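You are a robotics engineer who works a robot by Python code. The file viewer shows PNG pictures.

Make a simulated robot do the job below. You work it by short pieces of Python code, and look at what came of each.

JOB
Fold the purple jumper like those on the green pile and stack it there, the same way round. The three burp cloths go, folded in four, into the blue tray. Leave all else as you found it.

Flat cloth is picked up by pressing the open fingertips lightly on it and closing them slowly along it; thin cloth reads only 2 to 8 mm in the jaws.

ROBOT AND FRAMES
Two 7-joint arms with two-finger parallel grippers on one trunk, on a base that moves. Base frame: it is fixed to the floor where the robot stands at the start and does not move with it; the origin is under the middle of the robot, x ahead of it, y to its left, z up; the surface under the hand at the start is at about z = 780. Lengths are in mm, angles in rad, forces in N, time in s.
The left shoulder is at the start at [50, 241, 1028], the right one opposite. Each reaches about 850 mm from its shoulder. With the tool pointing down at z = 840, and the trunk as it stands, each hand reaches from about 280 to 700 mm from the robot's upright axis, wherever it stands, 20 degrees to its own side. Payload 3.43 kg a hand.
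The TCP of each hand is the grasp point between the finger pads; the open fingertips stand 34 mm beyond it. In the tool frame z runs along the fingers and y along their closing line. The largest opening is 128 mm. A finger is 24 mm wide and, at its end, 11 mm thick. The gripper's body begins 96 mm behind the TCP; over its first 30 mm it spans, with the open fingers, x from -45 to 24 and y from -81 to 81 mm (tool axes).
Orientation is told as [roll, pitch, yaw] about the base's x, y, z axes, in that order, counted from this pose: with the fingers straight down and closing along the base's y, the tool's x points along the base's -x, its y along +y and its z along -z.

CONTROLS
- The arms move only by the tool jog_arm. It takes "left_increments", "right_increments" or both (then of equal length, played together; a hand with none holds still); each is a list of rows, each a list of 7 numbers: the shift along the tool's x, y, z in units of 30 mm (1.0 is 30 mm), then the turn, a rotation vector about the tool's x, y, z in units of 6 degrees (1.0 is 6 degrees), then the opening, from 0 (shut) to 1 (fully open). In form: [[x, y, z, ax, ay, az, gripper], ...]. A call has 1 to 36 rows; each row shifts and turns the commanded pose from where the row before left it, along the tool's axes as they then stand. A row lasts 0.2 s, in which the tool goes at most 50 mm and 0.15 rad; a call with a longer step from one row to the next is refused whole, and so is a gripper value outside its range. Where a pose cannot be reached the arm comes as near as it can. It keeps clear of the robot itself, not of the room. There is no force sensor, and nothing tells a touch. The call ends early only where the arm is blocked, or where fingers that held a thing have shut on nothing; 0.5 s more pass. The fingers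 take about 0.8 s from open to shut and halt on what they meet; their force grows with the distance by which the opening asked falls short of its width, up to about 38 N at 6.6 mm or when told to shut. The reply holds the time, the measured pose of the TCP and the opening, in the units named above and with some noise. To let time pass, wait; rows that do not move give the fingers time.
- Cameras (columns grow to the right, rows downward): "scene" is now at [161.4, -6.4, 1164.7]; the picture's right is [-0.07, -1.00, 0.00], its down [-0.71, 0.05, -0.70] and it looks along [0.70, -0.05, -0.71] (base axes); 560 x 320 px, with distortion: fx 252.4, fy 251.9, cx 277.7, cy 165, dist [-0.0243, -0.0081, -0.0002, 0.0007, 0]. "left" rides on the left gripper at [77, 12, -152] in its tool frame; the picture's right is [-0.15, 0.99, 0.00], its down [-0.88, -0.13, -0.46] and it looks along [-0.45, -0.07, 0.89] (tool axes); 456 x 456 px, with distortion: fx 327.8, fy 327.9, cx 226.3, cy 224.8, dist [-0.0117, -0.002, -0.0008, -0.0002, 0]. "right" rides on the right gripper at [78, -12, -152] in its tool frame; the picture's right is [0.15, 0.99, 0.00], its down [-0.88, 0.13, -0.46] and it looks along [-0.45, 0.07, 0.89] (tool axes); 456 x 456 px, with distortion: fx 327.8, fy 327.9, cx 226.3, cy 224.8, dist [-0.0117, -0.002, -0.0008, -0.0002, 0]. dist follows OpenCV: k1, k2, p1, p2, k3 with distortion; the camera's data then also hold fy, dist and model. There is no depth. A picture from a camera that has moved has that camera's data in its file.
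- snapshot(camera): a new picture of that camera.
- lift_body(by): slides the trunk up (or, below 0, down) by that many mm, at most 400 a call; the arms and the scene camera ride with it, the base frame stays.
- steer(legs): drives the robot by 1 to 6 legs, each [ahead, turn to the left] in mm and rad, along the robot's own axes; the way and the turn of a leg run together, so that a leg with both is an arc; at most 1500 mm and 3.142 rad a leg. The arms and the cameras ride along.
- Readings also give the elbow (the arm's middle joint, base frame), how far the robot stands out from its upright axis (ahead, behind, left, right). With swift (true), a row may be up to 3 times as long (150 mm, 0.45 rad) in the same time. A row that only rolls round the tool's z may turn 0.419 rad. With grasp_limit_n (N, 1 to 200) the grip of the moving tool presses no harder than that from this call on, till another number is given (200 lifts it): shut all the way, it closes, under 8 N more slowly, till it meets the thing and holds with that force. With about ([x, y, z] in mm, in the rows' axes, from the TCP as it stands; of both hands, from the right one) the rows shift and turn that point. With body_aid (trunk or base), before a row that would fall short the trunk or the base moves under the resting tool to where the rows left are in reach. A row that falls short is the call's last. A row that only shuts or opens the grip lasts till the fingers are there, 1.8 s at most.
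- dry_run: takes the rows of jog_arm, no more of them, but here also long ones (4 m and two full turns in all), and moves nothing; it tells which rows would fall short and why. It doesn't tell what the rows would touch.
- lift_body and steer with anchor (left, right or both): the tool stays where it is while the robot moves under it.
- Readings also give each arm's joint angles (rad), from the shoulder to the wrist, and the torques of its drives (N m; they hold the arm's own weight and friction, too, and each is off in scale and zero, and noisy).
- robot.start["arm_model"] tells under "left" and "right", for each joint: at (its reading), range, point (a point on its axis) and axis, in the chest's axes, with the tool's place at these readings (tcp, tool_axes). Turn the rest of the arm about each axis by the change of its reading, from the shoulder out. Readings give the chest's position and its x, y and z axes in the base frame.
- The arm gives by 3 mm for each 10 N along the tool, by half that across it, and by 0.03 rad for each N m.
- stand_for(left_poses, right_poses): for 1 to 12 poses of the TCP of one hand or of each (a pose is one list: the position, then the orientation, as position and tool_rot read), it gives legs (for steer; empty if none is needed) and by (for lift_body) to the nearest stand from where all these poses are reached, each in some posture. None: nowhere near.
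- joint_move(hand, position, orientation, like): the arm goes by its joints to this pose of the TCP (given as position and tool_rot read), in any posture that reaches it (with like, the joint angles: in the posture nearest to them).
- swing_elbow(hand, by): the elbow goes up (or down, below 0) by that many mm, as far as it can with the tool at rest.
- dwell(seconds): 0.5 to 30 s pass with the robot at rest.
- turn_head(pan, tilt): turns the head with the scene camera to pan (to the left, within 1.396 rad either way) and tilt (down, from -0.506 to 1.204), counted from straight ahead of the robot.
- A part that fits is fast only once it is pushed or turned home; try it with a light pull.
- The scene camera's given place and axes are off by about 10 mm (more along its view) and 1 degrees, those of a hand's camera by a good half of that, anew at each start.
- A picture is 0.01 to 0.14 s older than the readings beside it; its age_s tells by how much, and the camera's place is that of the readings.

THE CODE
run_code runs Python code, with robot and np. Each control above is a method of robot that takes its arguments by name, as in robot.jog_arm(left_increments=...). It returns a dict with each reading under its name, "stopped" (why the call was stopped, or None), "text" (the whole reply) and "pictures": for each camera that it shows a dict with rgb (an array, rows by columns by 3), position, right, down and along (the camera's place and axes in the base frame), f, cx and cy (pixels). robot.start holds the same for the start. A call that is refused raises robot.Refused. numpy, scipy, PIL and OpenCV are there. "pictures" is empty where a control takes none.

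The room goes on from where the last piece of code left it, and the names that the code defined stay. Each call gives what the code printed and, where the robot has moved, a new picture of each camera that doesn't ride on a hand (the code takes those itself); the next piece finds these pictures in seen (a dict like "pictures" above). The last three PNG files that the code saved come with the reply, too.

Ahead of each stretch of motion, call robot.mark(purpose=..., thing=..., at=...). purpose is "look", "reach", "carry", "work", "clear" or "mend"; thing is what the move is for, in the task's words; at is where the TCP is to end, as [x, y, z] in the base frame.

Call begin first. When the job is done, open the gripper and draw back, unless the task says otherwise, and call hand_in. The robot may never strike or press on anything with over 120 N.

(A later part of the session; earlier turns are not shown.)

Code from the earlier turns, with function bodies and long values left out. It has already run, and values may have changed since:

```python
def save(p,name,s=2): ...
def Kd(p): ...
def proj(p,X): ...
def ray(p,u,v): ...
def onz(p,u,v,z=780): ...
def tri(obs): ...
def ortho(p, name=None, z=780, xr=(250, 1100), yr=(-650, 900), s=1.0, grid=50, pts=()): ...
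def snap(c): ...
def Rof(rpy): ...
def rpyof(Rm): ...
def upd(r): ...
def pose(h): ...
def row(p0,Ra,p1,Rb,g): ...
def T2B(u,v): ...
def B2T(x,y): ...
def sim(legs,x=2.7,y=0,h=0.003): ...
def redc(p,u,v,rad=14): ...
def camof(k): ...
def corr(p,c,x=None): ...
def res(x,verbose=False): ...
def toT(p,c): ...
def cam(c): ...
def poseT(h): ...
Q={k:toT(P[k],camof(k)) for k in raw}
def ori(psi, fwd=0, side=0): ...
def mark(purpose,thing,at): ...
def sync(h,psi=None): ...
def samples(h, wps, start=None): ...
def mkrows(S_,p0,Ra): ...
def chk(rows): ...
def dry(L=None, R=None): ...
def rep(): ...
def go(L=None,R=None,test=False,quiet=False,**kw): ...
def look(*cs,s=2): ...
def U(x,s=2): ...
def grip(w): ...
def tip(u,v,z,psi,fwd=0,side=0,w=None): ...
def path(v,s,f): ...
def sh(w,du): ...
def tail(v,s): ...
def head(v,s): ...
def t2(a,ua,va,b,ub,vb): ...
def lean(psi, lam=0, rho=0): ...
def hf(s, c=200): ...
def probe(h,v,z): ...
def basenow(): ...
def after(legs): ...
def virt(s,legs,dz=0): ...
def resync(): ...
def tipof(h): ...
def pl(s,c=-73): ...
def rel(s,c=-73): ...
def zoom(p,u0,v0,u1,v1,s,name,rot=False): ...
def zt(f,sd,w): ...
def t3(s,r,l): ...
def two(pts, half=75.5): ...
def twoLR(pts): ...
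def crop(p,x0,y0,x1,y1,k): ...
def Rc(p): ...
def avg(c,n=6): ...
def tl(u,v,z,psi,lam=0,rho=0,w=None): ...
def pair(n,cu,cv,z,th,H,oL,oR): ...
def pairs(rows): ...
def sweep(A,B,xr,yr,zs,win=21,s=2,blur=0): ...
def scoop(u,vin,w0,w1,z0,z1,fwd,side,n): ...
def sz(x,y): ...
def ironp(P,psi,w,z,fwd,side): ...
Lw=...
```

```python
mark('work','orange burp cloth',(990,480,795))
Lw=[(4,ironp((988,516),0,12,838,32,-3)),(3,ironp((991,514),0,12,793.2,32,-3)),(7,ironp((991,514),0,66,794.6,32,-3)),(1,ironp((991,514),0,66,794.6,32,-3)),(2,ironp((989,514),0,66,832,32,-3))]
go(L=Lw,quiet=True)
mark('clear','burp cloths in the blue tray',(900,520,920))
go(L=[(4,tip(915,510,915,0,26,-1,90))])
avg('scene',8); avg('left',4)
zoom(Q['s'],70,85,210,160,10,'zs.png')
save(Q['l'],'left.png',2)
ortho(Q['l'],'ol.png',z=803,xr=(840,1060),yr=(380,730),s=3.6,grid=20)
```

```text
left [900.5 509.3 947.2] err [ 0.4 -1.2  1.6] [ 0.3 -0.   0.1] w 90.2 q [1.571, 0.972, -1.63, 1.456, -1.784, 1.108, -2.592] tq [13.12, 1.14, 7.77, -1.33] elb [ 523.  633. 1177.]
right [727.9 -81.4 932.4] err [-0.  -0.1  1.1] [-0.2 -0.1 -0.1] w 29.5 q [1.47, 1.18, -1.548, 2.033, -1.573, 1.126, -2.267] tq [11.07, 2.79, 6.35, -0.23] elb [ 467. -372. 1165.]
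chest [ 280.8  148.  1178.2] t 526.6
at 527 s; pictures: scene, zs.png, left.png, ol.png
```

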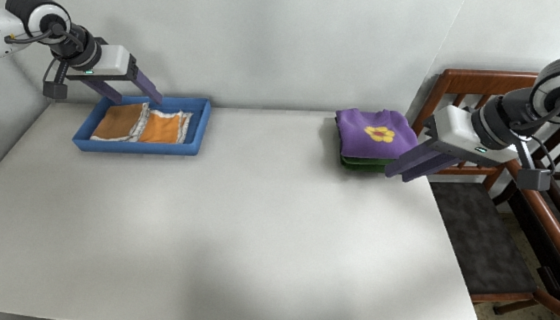

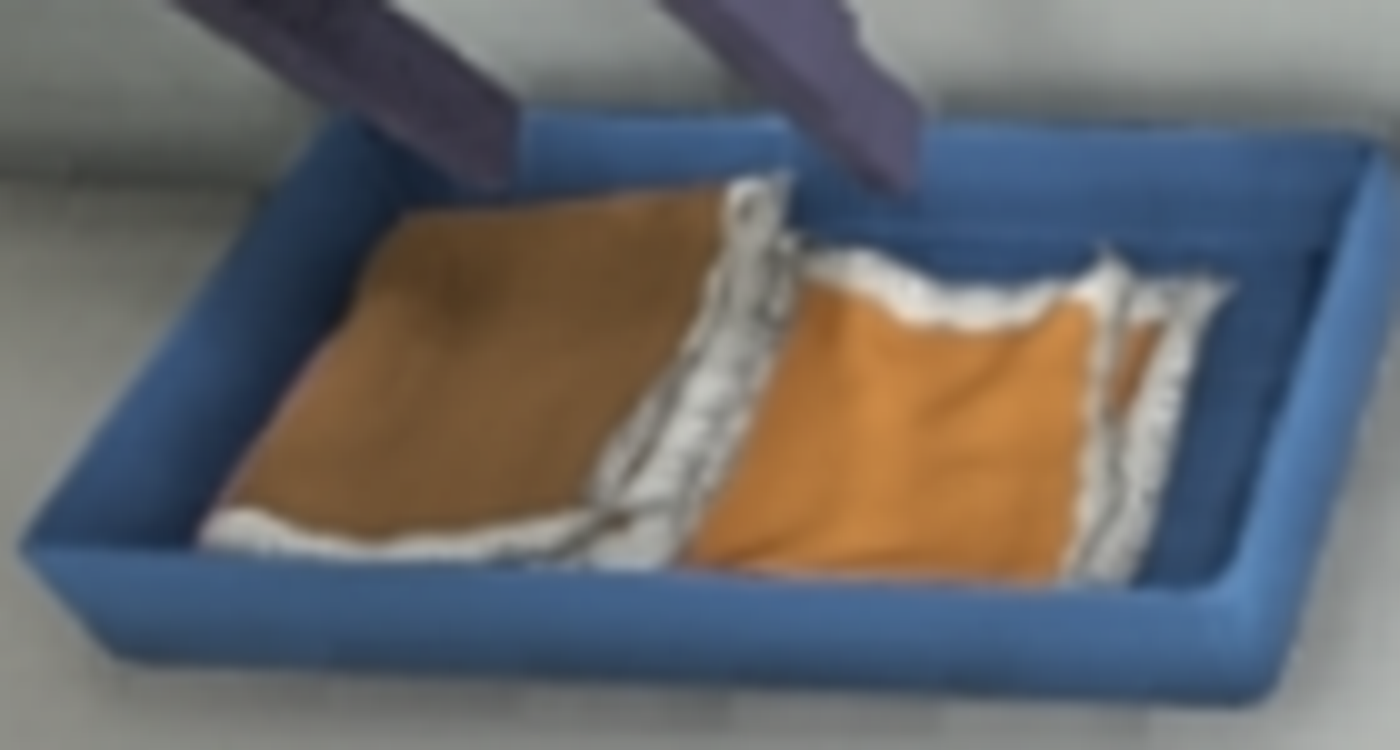

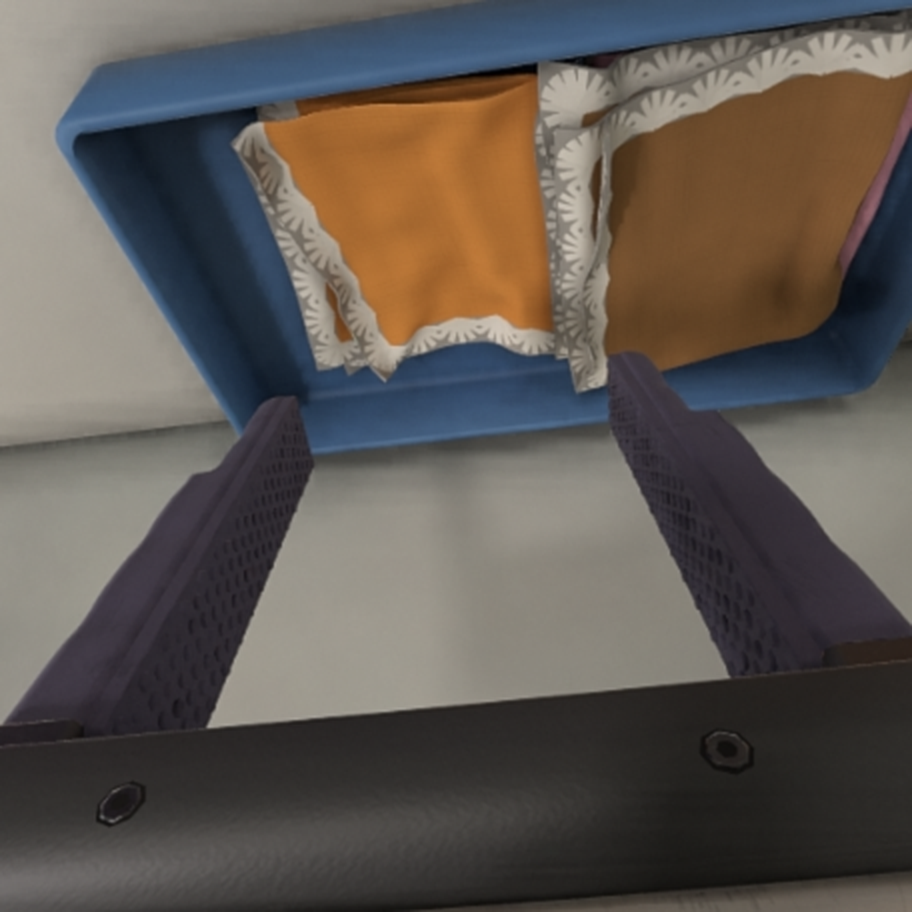

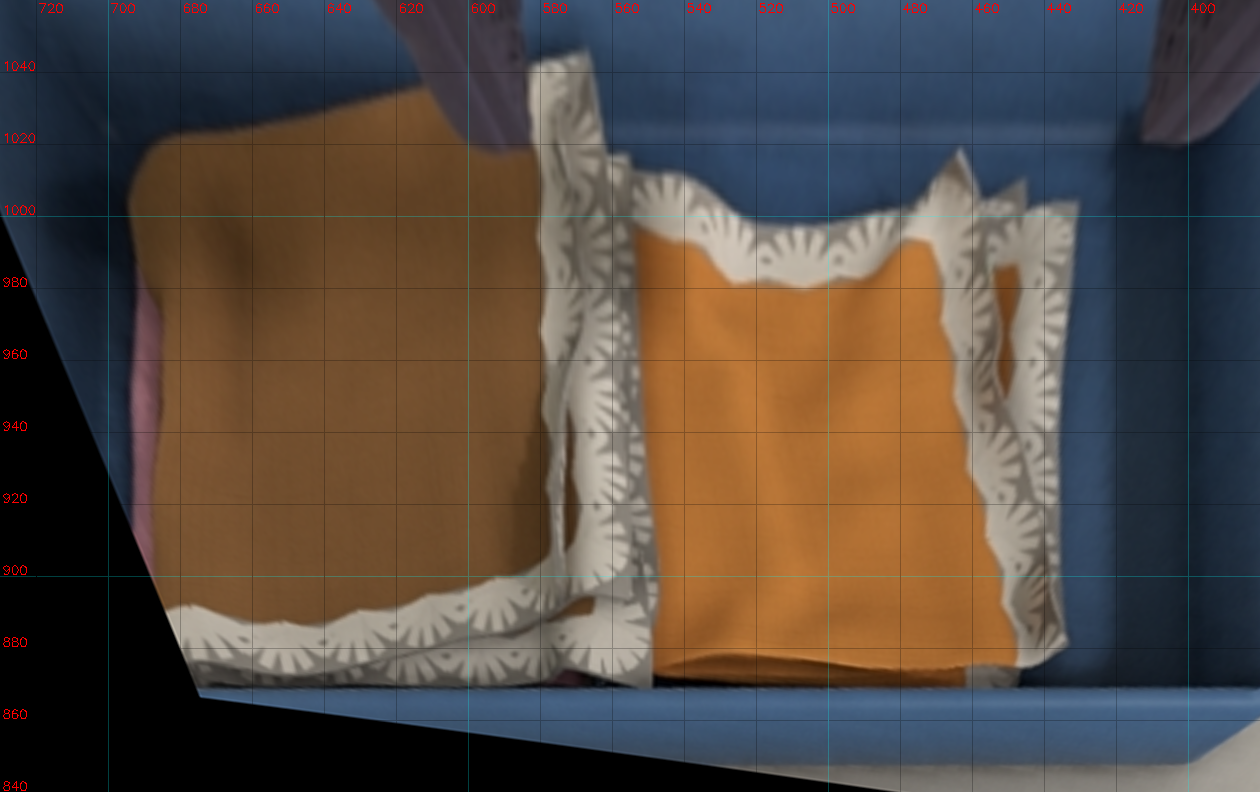

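```python
mark('clear','burp cloths and jumper',(720,470,985))
go(L=[(8,tip(725,470,955,5,14,0,128))],R=[(8,tip(690,-85,955,0,10,6,128))])
avg('scene',8); avg('left',4); avg('right',4)
save(Q['s'],'scene.png',3); save(Q['l'],'left.png',2); save(Q['r'],'right.png',2)
```

```text
left [716.6 469.2 989.4] err [-0.2 -0.8  1.4] [ 0.1 -0.3  0.2] w 128.0 q [1.71, 1.26, -1.59, 2.096, -1.663, 1.482, -2.21] tq [9.45, 0.1, 7.12, -1.54] elb [ 444.  678. 1193.]
right [684.4 -88.7 989.1] err [ 0.3 -0.2  0.8] [-0.2 -0.3 -0.3] w 127.8 q [1.648, 1.126, -1.504, 2.189, -1.574, 1.487, -2.059] tq [10.32, 1.34, 5.8, -1.67] elb [ 482. -365. 1191.]
chest [ 280.8  148.1 1177.8] t 528.7
at 529 s; pictures: scene, scene.png, left.png, right.png
```

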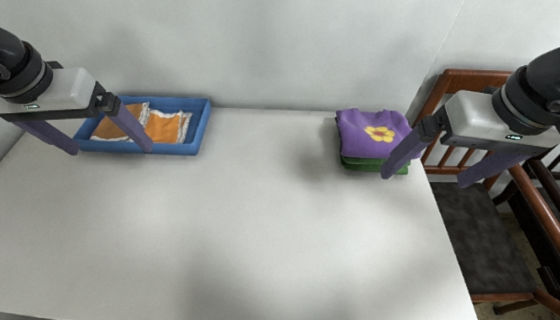

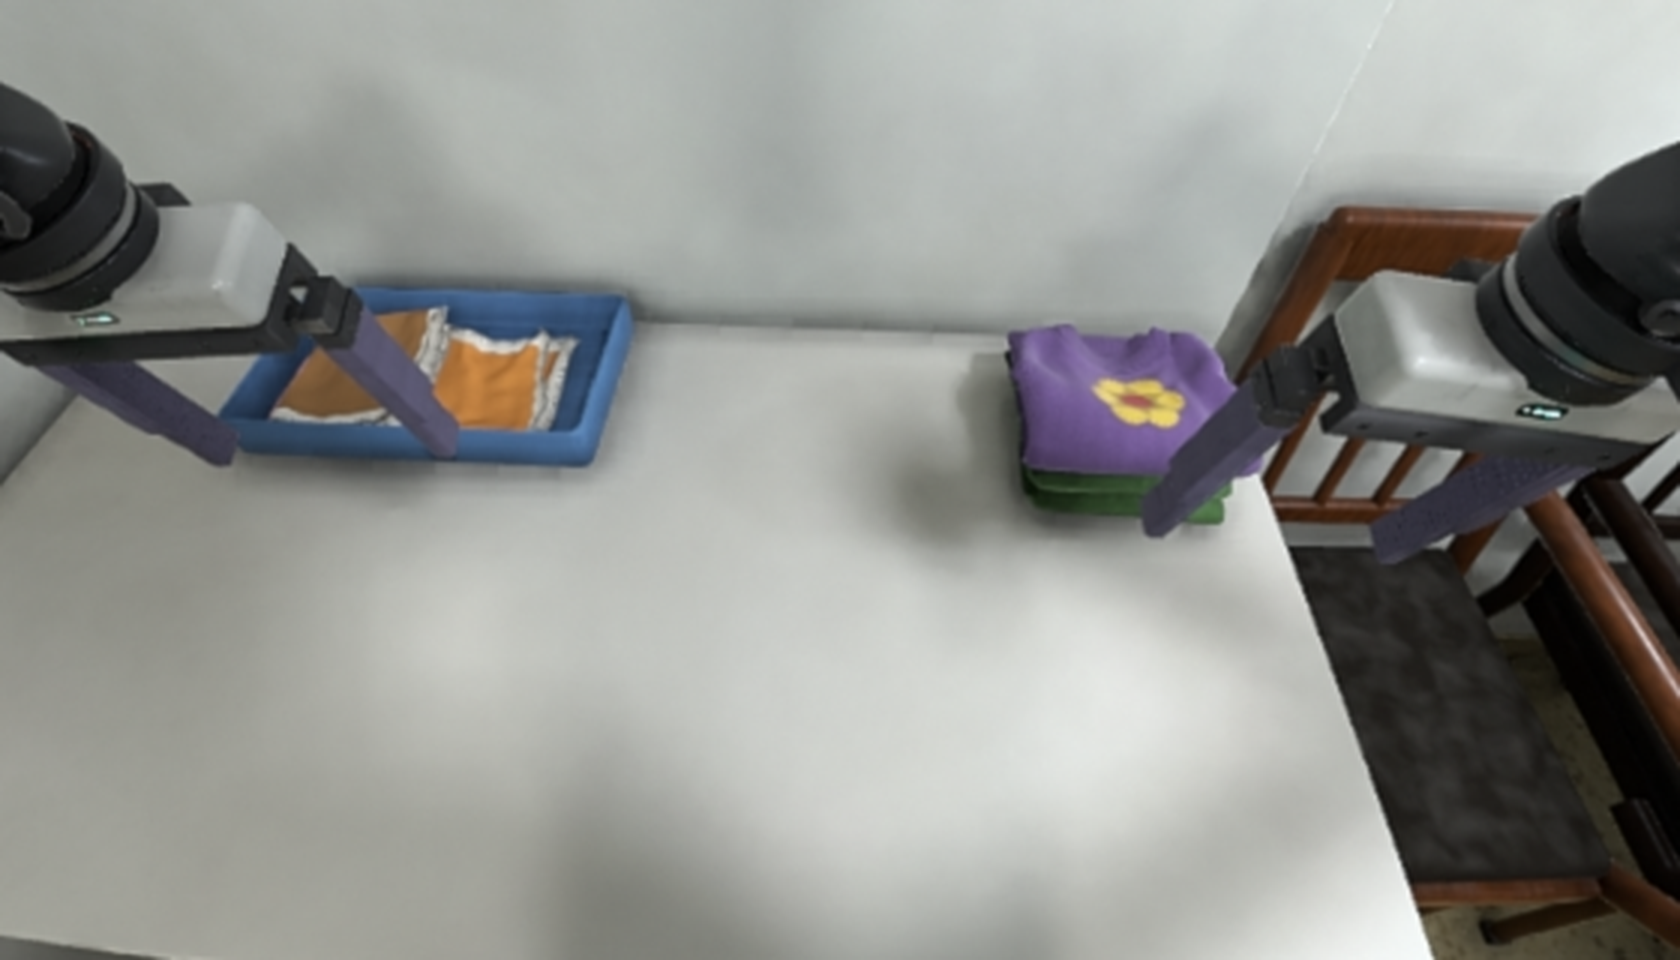

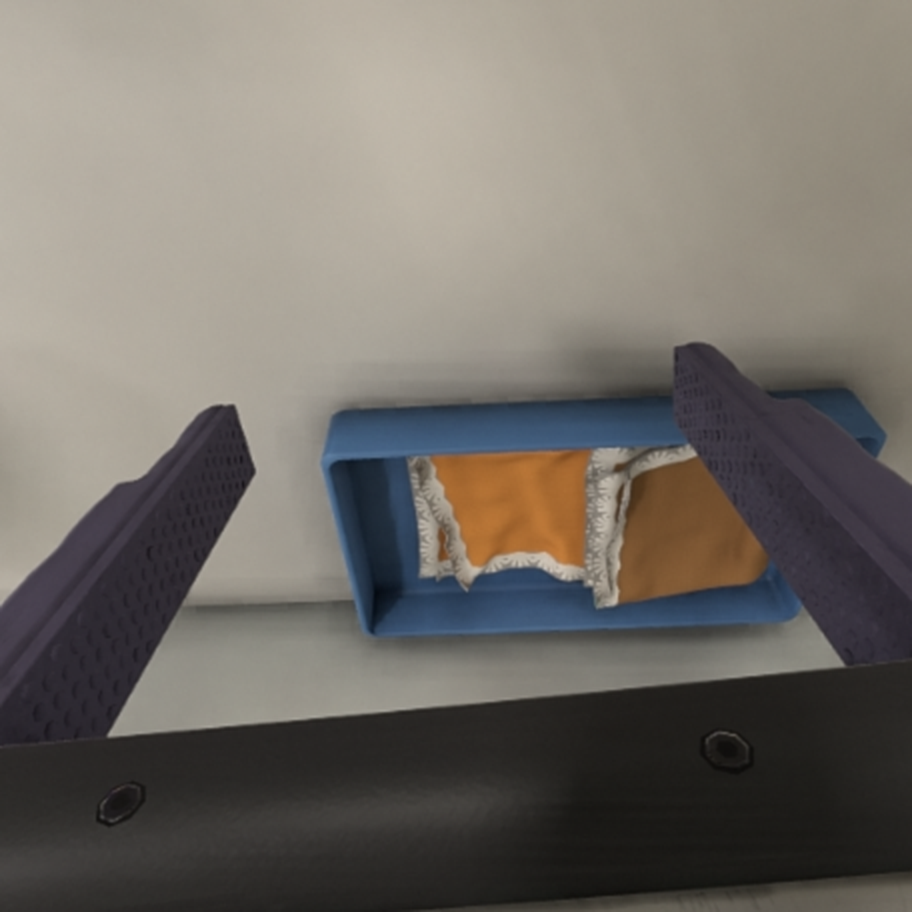

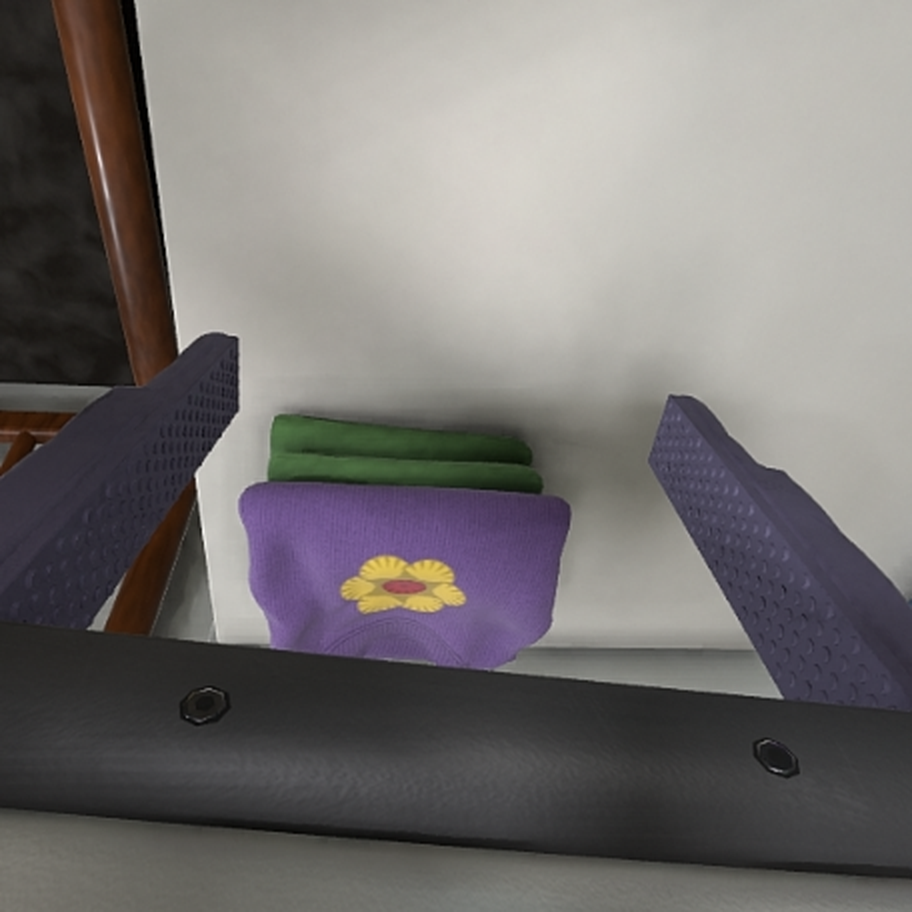

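Request:
hand_in()

```text
Handed in.
```

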